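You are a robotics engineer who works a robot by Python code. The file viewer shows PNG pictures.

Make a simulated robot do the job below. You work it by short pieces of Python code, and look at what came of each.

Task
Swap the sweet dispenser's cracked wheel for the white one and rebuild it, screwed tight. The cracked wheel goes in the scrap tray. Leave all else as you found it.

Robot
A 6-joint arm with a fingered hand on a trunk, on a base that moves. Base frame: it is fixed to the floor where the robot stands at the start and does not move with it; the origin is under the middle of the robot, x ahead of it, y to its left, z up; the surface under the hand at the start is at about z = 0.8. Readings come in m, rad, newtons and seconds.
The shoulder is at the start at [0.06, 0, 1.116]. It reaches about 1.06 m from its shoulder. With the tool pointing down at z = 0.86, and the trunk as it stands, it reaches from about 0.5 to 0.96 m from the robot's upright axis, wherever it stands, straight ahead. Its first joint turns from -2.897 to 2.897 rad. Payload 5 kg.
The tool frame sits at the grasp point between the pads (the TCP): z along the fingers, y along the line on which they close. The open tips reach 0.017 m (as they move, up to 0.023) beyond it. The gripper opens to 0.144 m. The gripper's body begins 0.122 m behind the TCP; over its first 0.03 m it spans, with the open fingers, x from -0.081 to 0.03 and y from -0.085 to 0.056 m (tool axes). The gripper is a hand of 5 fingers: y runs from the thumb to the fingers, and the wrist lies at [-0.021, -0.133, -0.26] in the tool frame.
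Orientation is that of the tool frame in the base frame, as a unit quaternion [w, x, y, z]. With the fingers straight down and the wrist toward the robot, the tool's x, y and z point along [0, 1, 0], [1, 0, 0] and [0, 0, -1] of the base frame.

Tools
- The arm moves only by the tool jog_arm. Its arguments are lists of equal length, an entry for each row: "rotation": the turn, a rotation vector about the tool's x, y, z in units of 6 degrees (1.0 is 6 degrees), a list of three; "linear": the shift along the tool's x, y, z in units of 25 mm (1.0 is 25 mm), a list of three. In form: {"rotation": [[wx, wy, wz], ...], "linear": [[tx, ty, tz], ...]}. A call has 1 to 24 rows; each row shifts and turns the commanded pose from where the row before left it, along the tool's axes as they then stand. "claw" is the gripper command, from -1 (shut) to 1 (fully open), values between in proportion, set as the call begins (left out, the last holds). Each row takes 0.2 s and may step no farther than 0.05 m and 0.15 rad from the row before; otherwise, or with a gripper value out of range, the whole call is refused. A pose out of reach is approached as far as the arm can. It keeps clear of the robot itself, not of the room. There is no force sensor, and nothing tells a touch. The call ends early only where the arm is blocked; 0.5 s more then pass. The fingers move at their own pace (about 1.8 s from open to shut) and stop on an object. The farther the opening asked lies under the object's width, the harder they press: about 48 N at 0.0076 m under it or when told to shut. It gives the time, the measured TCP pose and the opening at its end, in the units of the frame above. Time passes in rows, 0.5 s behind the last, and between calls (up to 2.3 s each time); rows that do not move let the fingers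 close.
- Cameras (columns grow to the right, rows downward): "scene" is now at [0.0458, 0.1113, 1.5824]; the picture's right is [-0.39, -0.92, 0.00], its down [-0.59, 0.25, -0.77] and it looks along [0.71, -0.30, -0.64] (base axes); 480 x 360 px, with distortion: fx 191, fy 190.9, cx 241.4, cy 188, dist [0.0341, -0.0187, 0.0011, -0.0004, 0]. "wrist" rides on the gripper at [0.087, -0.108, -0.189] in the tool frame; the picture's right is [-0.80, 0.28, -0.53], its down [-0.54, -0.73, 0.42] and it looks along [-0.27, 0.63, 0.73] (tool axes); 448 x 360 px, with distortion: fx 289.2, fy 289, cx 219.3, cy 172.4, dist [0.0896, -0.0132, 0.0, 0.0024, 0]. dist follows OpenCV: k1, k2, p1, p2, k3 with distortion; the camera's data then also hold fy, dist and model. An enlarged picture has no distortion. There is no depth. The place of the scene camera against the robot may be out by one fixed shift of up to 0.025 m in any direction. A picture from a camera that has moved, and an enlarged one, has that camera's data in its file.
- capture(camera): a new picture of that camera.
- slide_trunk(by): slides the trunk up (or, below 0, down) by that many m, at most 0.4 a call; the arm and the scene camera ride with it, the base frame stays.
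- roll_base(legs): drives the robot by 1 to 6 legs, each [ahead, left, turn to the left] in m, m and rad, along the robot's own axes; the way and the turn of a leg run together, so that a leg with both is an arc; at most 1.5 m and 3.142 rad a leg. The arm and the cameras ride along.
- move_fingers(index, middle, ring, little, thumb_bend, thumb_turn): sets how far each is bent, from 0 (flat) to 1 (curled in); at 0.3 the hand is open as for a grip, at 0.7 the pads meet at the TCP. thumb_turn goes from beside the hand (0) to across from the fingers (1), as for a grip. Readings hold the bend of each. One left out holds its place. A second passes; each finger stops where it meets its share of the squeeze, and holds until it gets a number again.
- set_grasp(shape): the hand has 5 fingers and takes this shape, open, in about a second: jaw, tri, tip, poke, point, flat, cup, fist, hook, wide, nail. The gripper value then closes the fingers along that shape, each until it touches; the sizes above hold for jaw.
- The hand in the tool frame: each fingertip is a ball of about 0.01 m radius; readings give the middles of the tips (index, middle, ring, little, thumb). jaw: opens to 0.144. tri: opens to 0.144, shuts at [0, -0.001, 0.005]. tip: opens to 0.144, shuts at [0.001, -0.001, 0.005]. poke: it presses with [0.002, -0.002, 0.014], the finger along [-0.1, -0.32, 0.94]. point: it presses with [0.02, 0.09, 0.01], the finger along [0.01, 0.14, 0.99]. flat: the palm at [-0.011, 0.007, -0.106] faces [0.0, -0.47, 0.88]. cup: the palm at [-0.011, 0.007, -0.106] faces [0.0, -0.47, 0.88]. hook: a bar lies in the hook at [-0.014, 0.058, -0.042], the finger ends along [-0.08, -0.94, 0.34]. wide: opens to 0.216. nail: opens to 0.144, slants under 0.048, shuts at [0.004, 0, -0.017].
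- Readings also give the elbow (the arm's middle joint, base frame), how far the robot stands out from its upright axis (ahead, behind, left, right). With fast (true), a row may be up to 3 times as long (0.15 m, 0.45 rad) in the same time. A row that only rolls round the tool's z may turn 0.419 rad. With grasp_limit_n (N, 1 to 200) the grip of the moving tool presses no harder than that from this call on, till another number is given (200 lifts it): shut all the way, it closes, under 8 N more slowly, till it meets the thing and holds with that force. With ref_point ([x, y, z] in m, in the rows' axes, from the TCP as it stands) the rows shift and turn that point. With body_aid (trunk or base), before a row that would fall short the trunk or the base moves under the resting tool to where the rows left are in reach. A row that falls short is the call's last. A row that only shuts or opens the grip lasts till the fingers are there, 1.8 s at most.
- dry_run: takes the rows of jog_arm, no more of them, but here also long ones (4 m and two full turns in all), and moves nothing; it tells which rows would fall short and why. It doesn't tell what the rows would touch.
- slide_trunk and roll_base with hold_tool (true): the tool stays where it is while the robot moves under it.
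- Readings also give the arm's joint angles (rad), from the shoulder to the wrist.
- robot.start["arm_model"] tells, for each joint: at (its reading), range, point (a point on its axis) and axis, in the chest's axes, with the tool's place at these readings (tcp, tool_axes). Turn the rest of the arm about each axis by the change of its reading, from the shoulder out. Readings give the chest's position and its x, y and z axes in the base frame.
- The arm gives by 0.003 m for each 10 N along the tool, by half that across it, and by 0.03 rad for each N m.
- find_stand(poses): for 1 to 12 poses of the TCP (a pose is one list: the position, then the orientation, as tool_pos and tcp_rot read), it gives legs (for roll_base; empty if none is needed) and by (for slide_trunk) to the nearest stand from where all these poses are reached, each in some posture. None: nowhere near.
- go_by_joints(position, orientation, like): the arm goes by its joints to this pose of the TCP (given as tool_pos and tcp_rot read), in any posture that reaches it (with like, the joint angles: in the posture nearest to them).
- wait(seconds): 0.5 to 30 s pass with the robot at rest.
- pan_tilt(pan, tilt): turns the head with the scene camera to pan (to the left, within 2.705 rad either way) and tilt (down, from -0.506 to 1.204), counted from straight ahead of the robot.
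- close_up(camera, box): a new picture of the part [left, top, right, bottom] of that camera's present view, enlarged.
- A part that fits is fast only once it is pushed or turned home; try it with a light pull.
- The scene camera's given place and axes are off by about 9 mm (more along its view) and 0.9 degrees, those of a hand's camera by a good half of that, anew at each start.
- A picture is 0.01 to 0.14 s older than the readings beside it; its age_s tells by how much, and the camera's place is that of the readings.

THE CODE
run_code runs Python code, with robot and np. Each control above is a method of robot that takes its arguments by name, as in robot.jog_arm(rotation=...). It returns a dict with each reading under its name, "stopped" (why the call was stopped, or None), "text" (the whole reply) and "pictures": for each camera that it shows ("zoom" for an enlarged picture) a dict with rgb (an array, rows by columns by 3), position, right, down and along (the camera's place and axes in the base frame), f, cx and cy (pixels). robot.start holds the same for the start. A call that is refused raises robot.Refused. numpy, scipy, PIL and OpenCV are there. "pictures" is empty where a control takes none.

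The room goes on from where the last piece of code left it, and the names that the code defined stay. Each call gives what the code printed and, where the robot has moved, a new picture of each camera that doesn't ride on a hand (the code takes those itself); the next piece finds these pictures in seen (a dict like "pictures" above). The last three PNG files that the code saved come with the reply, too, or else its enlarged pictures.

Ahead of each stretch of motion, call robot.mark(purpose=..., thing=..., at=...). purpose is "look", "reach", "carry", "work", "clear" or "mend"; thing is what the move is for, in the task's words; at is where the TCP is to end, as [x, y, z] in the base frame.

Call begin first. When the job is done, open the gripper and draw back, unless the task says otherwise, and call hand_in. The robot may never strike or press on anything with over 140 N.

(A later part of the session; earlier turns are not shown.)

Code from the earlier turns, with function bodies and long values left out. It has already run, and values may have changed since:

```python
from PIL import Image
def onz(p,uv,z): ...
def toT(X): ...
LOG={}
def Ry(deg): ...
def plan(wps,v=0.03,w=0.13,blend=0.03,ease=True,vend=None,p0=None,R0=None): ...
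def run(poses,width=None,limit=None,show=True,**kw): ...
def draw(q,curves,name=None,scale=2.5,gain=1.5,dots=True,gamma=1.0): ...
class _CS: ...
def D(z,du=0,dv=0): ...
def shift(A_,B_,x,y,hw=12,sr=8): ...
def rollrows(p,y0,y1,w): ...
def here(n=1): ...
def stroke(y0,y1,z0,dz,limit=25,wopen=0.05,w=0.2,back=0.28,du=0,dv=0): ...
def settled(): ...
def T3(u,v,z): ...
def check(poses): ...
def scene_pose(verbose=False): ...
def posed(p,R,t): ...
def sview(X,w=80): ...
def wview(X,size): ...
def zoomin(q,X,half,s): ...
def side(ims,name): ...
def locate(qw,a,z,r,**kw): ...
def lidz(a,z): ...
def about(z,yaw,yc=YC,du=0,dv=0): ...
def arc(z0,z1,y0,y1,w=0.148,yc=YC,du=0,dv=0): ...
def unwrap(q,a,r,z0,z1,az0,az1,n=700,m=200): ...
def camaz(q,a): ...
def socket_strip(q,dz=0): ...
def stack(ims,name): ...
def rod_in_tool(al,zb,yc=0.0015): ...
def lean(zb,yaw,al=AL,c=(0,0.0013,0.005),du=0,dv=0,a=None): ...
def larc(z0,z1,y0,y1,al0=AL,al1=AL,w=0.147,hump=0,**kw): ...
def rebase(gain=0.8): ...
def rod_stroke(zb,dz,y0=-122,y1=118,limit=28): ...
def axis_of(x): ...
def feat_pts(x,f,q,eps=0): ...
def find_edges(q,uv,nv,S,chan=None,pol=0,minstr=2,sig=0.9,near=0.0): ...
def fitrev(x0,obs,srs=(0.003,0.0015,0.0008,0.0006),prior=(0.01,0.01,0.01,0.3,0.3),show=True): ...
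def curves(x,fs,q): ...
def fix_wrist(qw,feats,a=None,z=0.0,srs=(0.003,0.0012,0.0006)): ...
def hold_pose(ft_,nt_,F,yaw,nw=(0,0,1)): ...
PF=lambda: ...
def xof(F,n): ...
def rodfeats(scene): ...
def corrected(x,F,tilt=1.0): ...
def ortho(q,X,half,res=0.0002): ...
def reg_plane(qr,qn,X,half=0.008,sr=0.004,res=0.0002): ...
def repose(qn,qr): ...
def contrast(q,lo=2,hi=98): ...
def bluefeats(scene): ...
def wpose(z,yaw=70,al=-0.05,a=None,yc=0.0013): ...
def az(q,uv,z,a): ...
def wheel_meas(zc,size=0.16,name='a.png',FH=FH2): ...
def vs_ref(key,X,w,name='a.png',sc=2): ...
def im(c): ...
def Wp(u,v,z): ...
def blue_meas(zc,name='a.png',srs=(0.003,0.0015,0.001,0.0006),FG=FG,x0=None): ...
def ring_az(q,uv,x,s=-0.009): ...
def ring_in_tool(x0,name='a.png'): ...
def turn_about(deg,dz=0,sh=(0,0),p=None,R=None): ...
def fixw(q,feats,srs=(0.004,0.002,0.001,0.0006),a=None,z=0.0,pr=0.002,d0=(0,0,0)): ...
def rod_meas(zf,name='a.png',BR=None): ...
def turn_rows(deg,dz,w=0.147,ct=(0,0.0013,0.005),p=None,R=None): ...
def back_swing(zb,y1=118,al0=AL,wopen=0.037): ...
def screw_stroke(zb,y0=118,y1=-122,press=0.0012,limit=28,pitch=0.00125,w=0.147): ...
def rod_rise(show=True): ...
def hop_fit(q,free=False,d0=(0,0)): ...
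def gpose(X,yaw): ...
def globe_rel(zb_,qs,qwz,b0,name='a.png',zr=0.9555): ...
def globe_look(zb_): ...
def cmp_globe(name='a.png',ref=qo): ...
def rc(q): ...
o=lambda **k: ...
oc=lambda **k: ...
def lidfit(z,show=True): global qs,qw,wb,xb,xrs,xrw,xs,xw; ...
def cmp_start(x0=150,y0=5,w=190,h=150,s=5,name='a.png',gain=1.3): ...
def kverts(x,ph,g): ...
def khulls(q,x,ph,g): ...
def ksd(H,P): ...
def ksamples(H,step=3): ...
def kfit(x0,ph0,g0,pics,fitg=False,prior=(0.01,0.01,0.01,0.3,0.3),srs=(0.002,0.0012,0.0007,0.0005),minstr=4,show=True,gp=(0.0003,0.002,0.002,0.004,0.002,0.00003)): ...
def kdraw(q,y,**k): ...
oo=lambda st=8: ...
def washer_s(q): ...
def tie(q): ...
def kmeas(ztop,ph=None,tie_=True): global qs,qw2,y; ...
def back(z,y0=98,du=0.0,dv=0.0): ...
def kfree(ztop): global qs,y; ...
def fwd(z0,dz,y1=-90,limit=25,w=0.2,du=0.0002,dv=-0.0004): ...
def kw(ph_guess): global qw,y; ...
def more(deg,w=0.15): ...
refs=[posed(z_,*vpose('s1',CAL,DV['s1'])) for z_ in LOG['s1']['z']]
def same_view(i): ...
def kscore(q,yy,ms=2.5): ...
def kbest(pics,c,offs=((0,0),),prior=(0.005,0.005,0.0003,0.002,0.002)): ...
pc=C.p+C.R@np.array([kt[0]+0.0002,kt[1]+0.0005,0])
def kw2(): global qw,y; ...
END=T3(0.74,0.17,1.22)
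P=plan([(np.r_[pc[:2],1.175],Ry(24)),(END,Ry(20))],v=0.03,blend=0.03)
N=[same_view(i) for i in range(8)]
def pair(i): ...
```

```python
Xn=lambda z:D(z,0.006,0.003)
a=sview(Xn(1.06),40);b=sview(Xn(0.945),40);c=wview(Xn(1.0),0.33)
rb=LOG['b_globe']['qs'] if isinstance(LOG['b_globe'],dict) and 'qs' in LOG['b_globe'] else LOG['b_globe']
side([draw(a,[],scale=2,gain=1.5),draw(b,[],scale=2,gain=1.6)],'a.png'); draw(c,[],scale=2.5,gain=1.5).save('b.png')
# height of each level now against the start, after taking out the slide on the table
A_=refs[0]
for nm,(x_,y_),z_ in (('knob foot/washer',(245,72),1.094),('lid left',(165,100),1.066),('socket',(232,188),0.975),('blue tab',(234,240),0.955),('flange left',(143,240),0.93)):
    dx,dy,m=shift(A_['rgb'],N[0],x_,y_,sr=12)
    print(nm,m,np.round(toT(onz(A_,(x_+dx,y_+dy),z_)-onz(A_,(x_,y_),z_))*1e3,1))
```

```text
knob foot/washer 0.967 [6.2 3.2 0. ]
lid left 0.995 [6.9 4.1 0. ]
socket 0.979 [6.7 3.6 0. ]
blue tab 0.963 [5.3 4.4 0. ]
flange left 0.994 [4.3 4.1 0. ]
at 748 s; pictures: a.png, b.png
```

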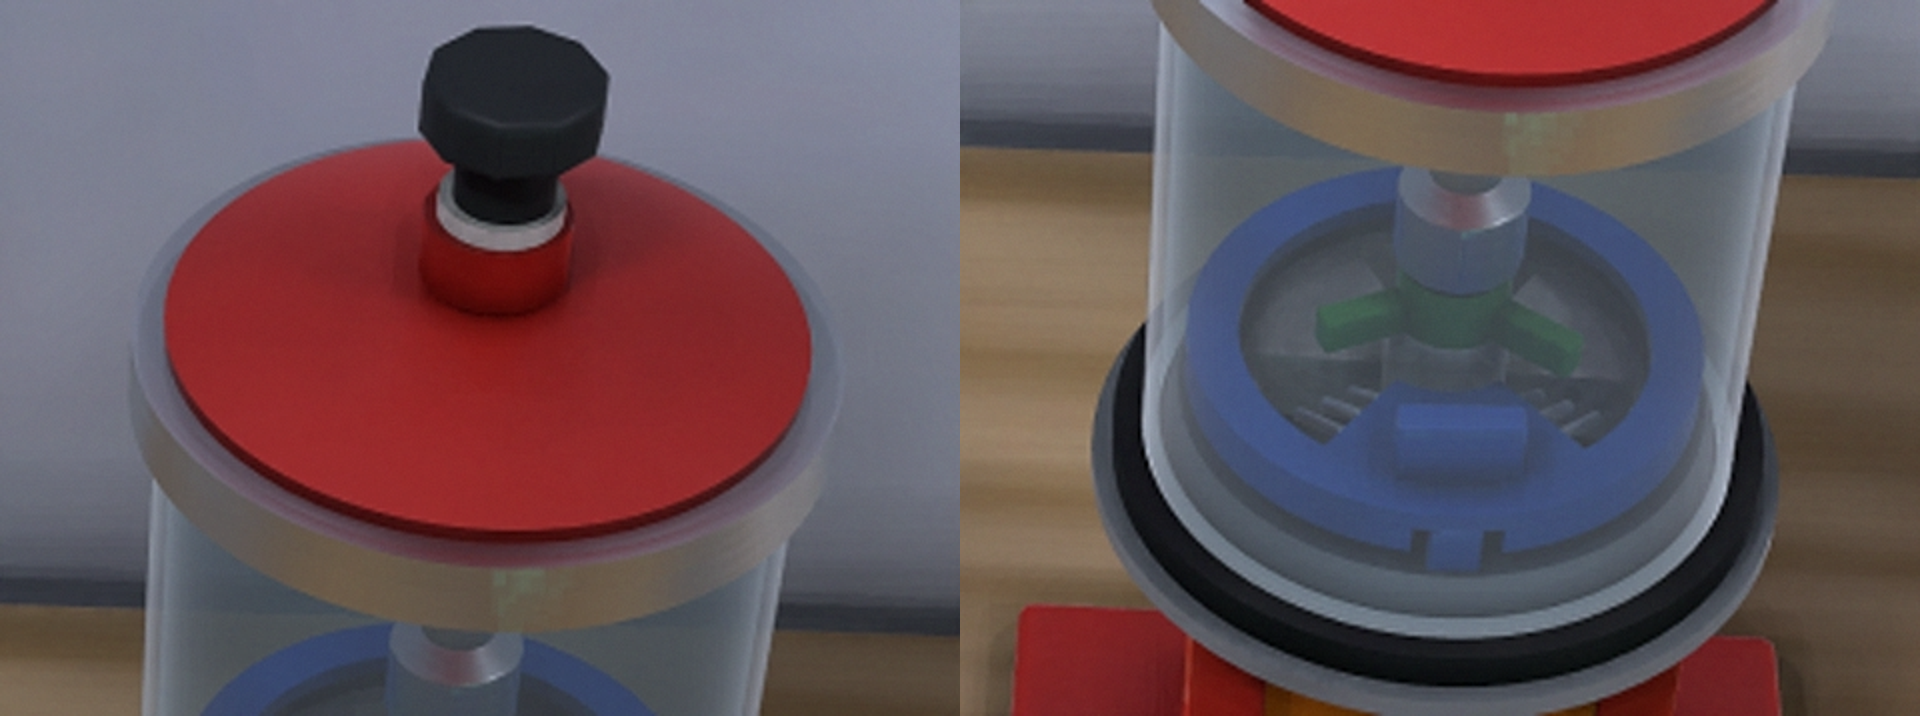

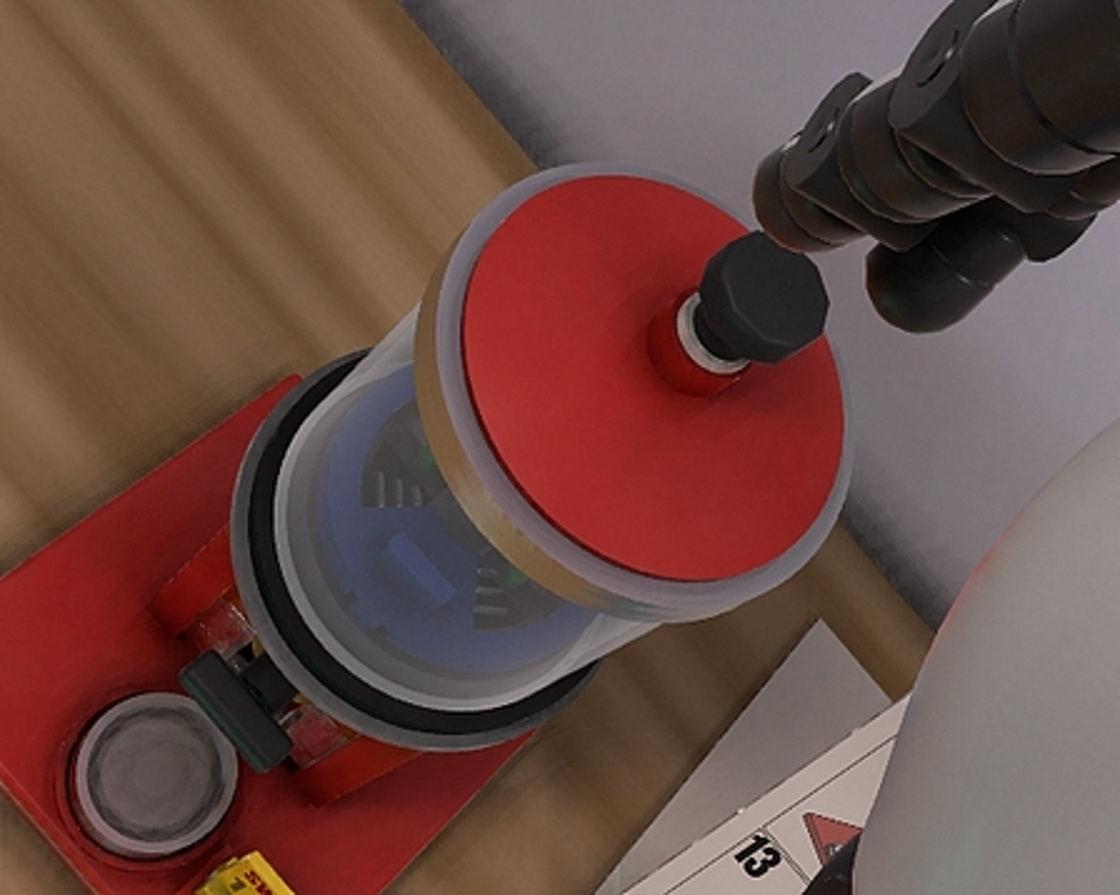

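Request:
hand_in()

```text
Handed in.
```

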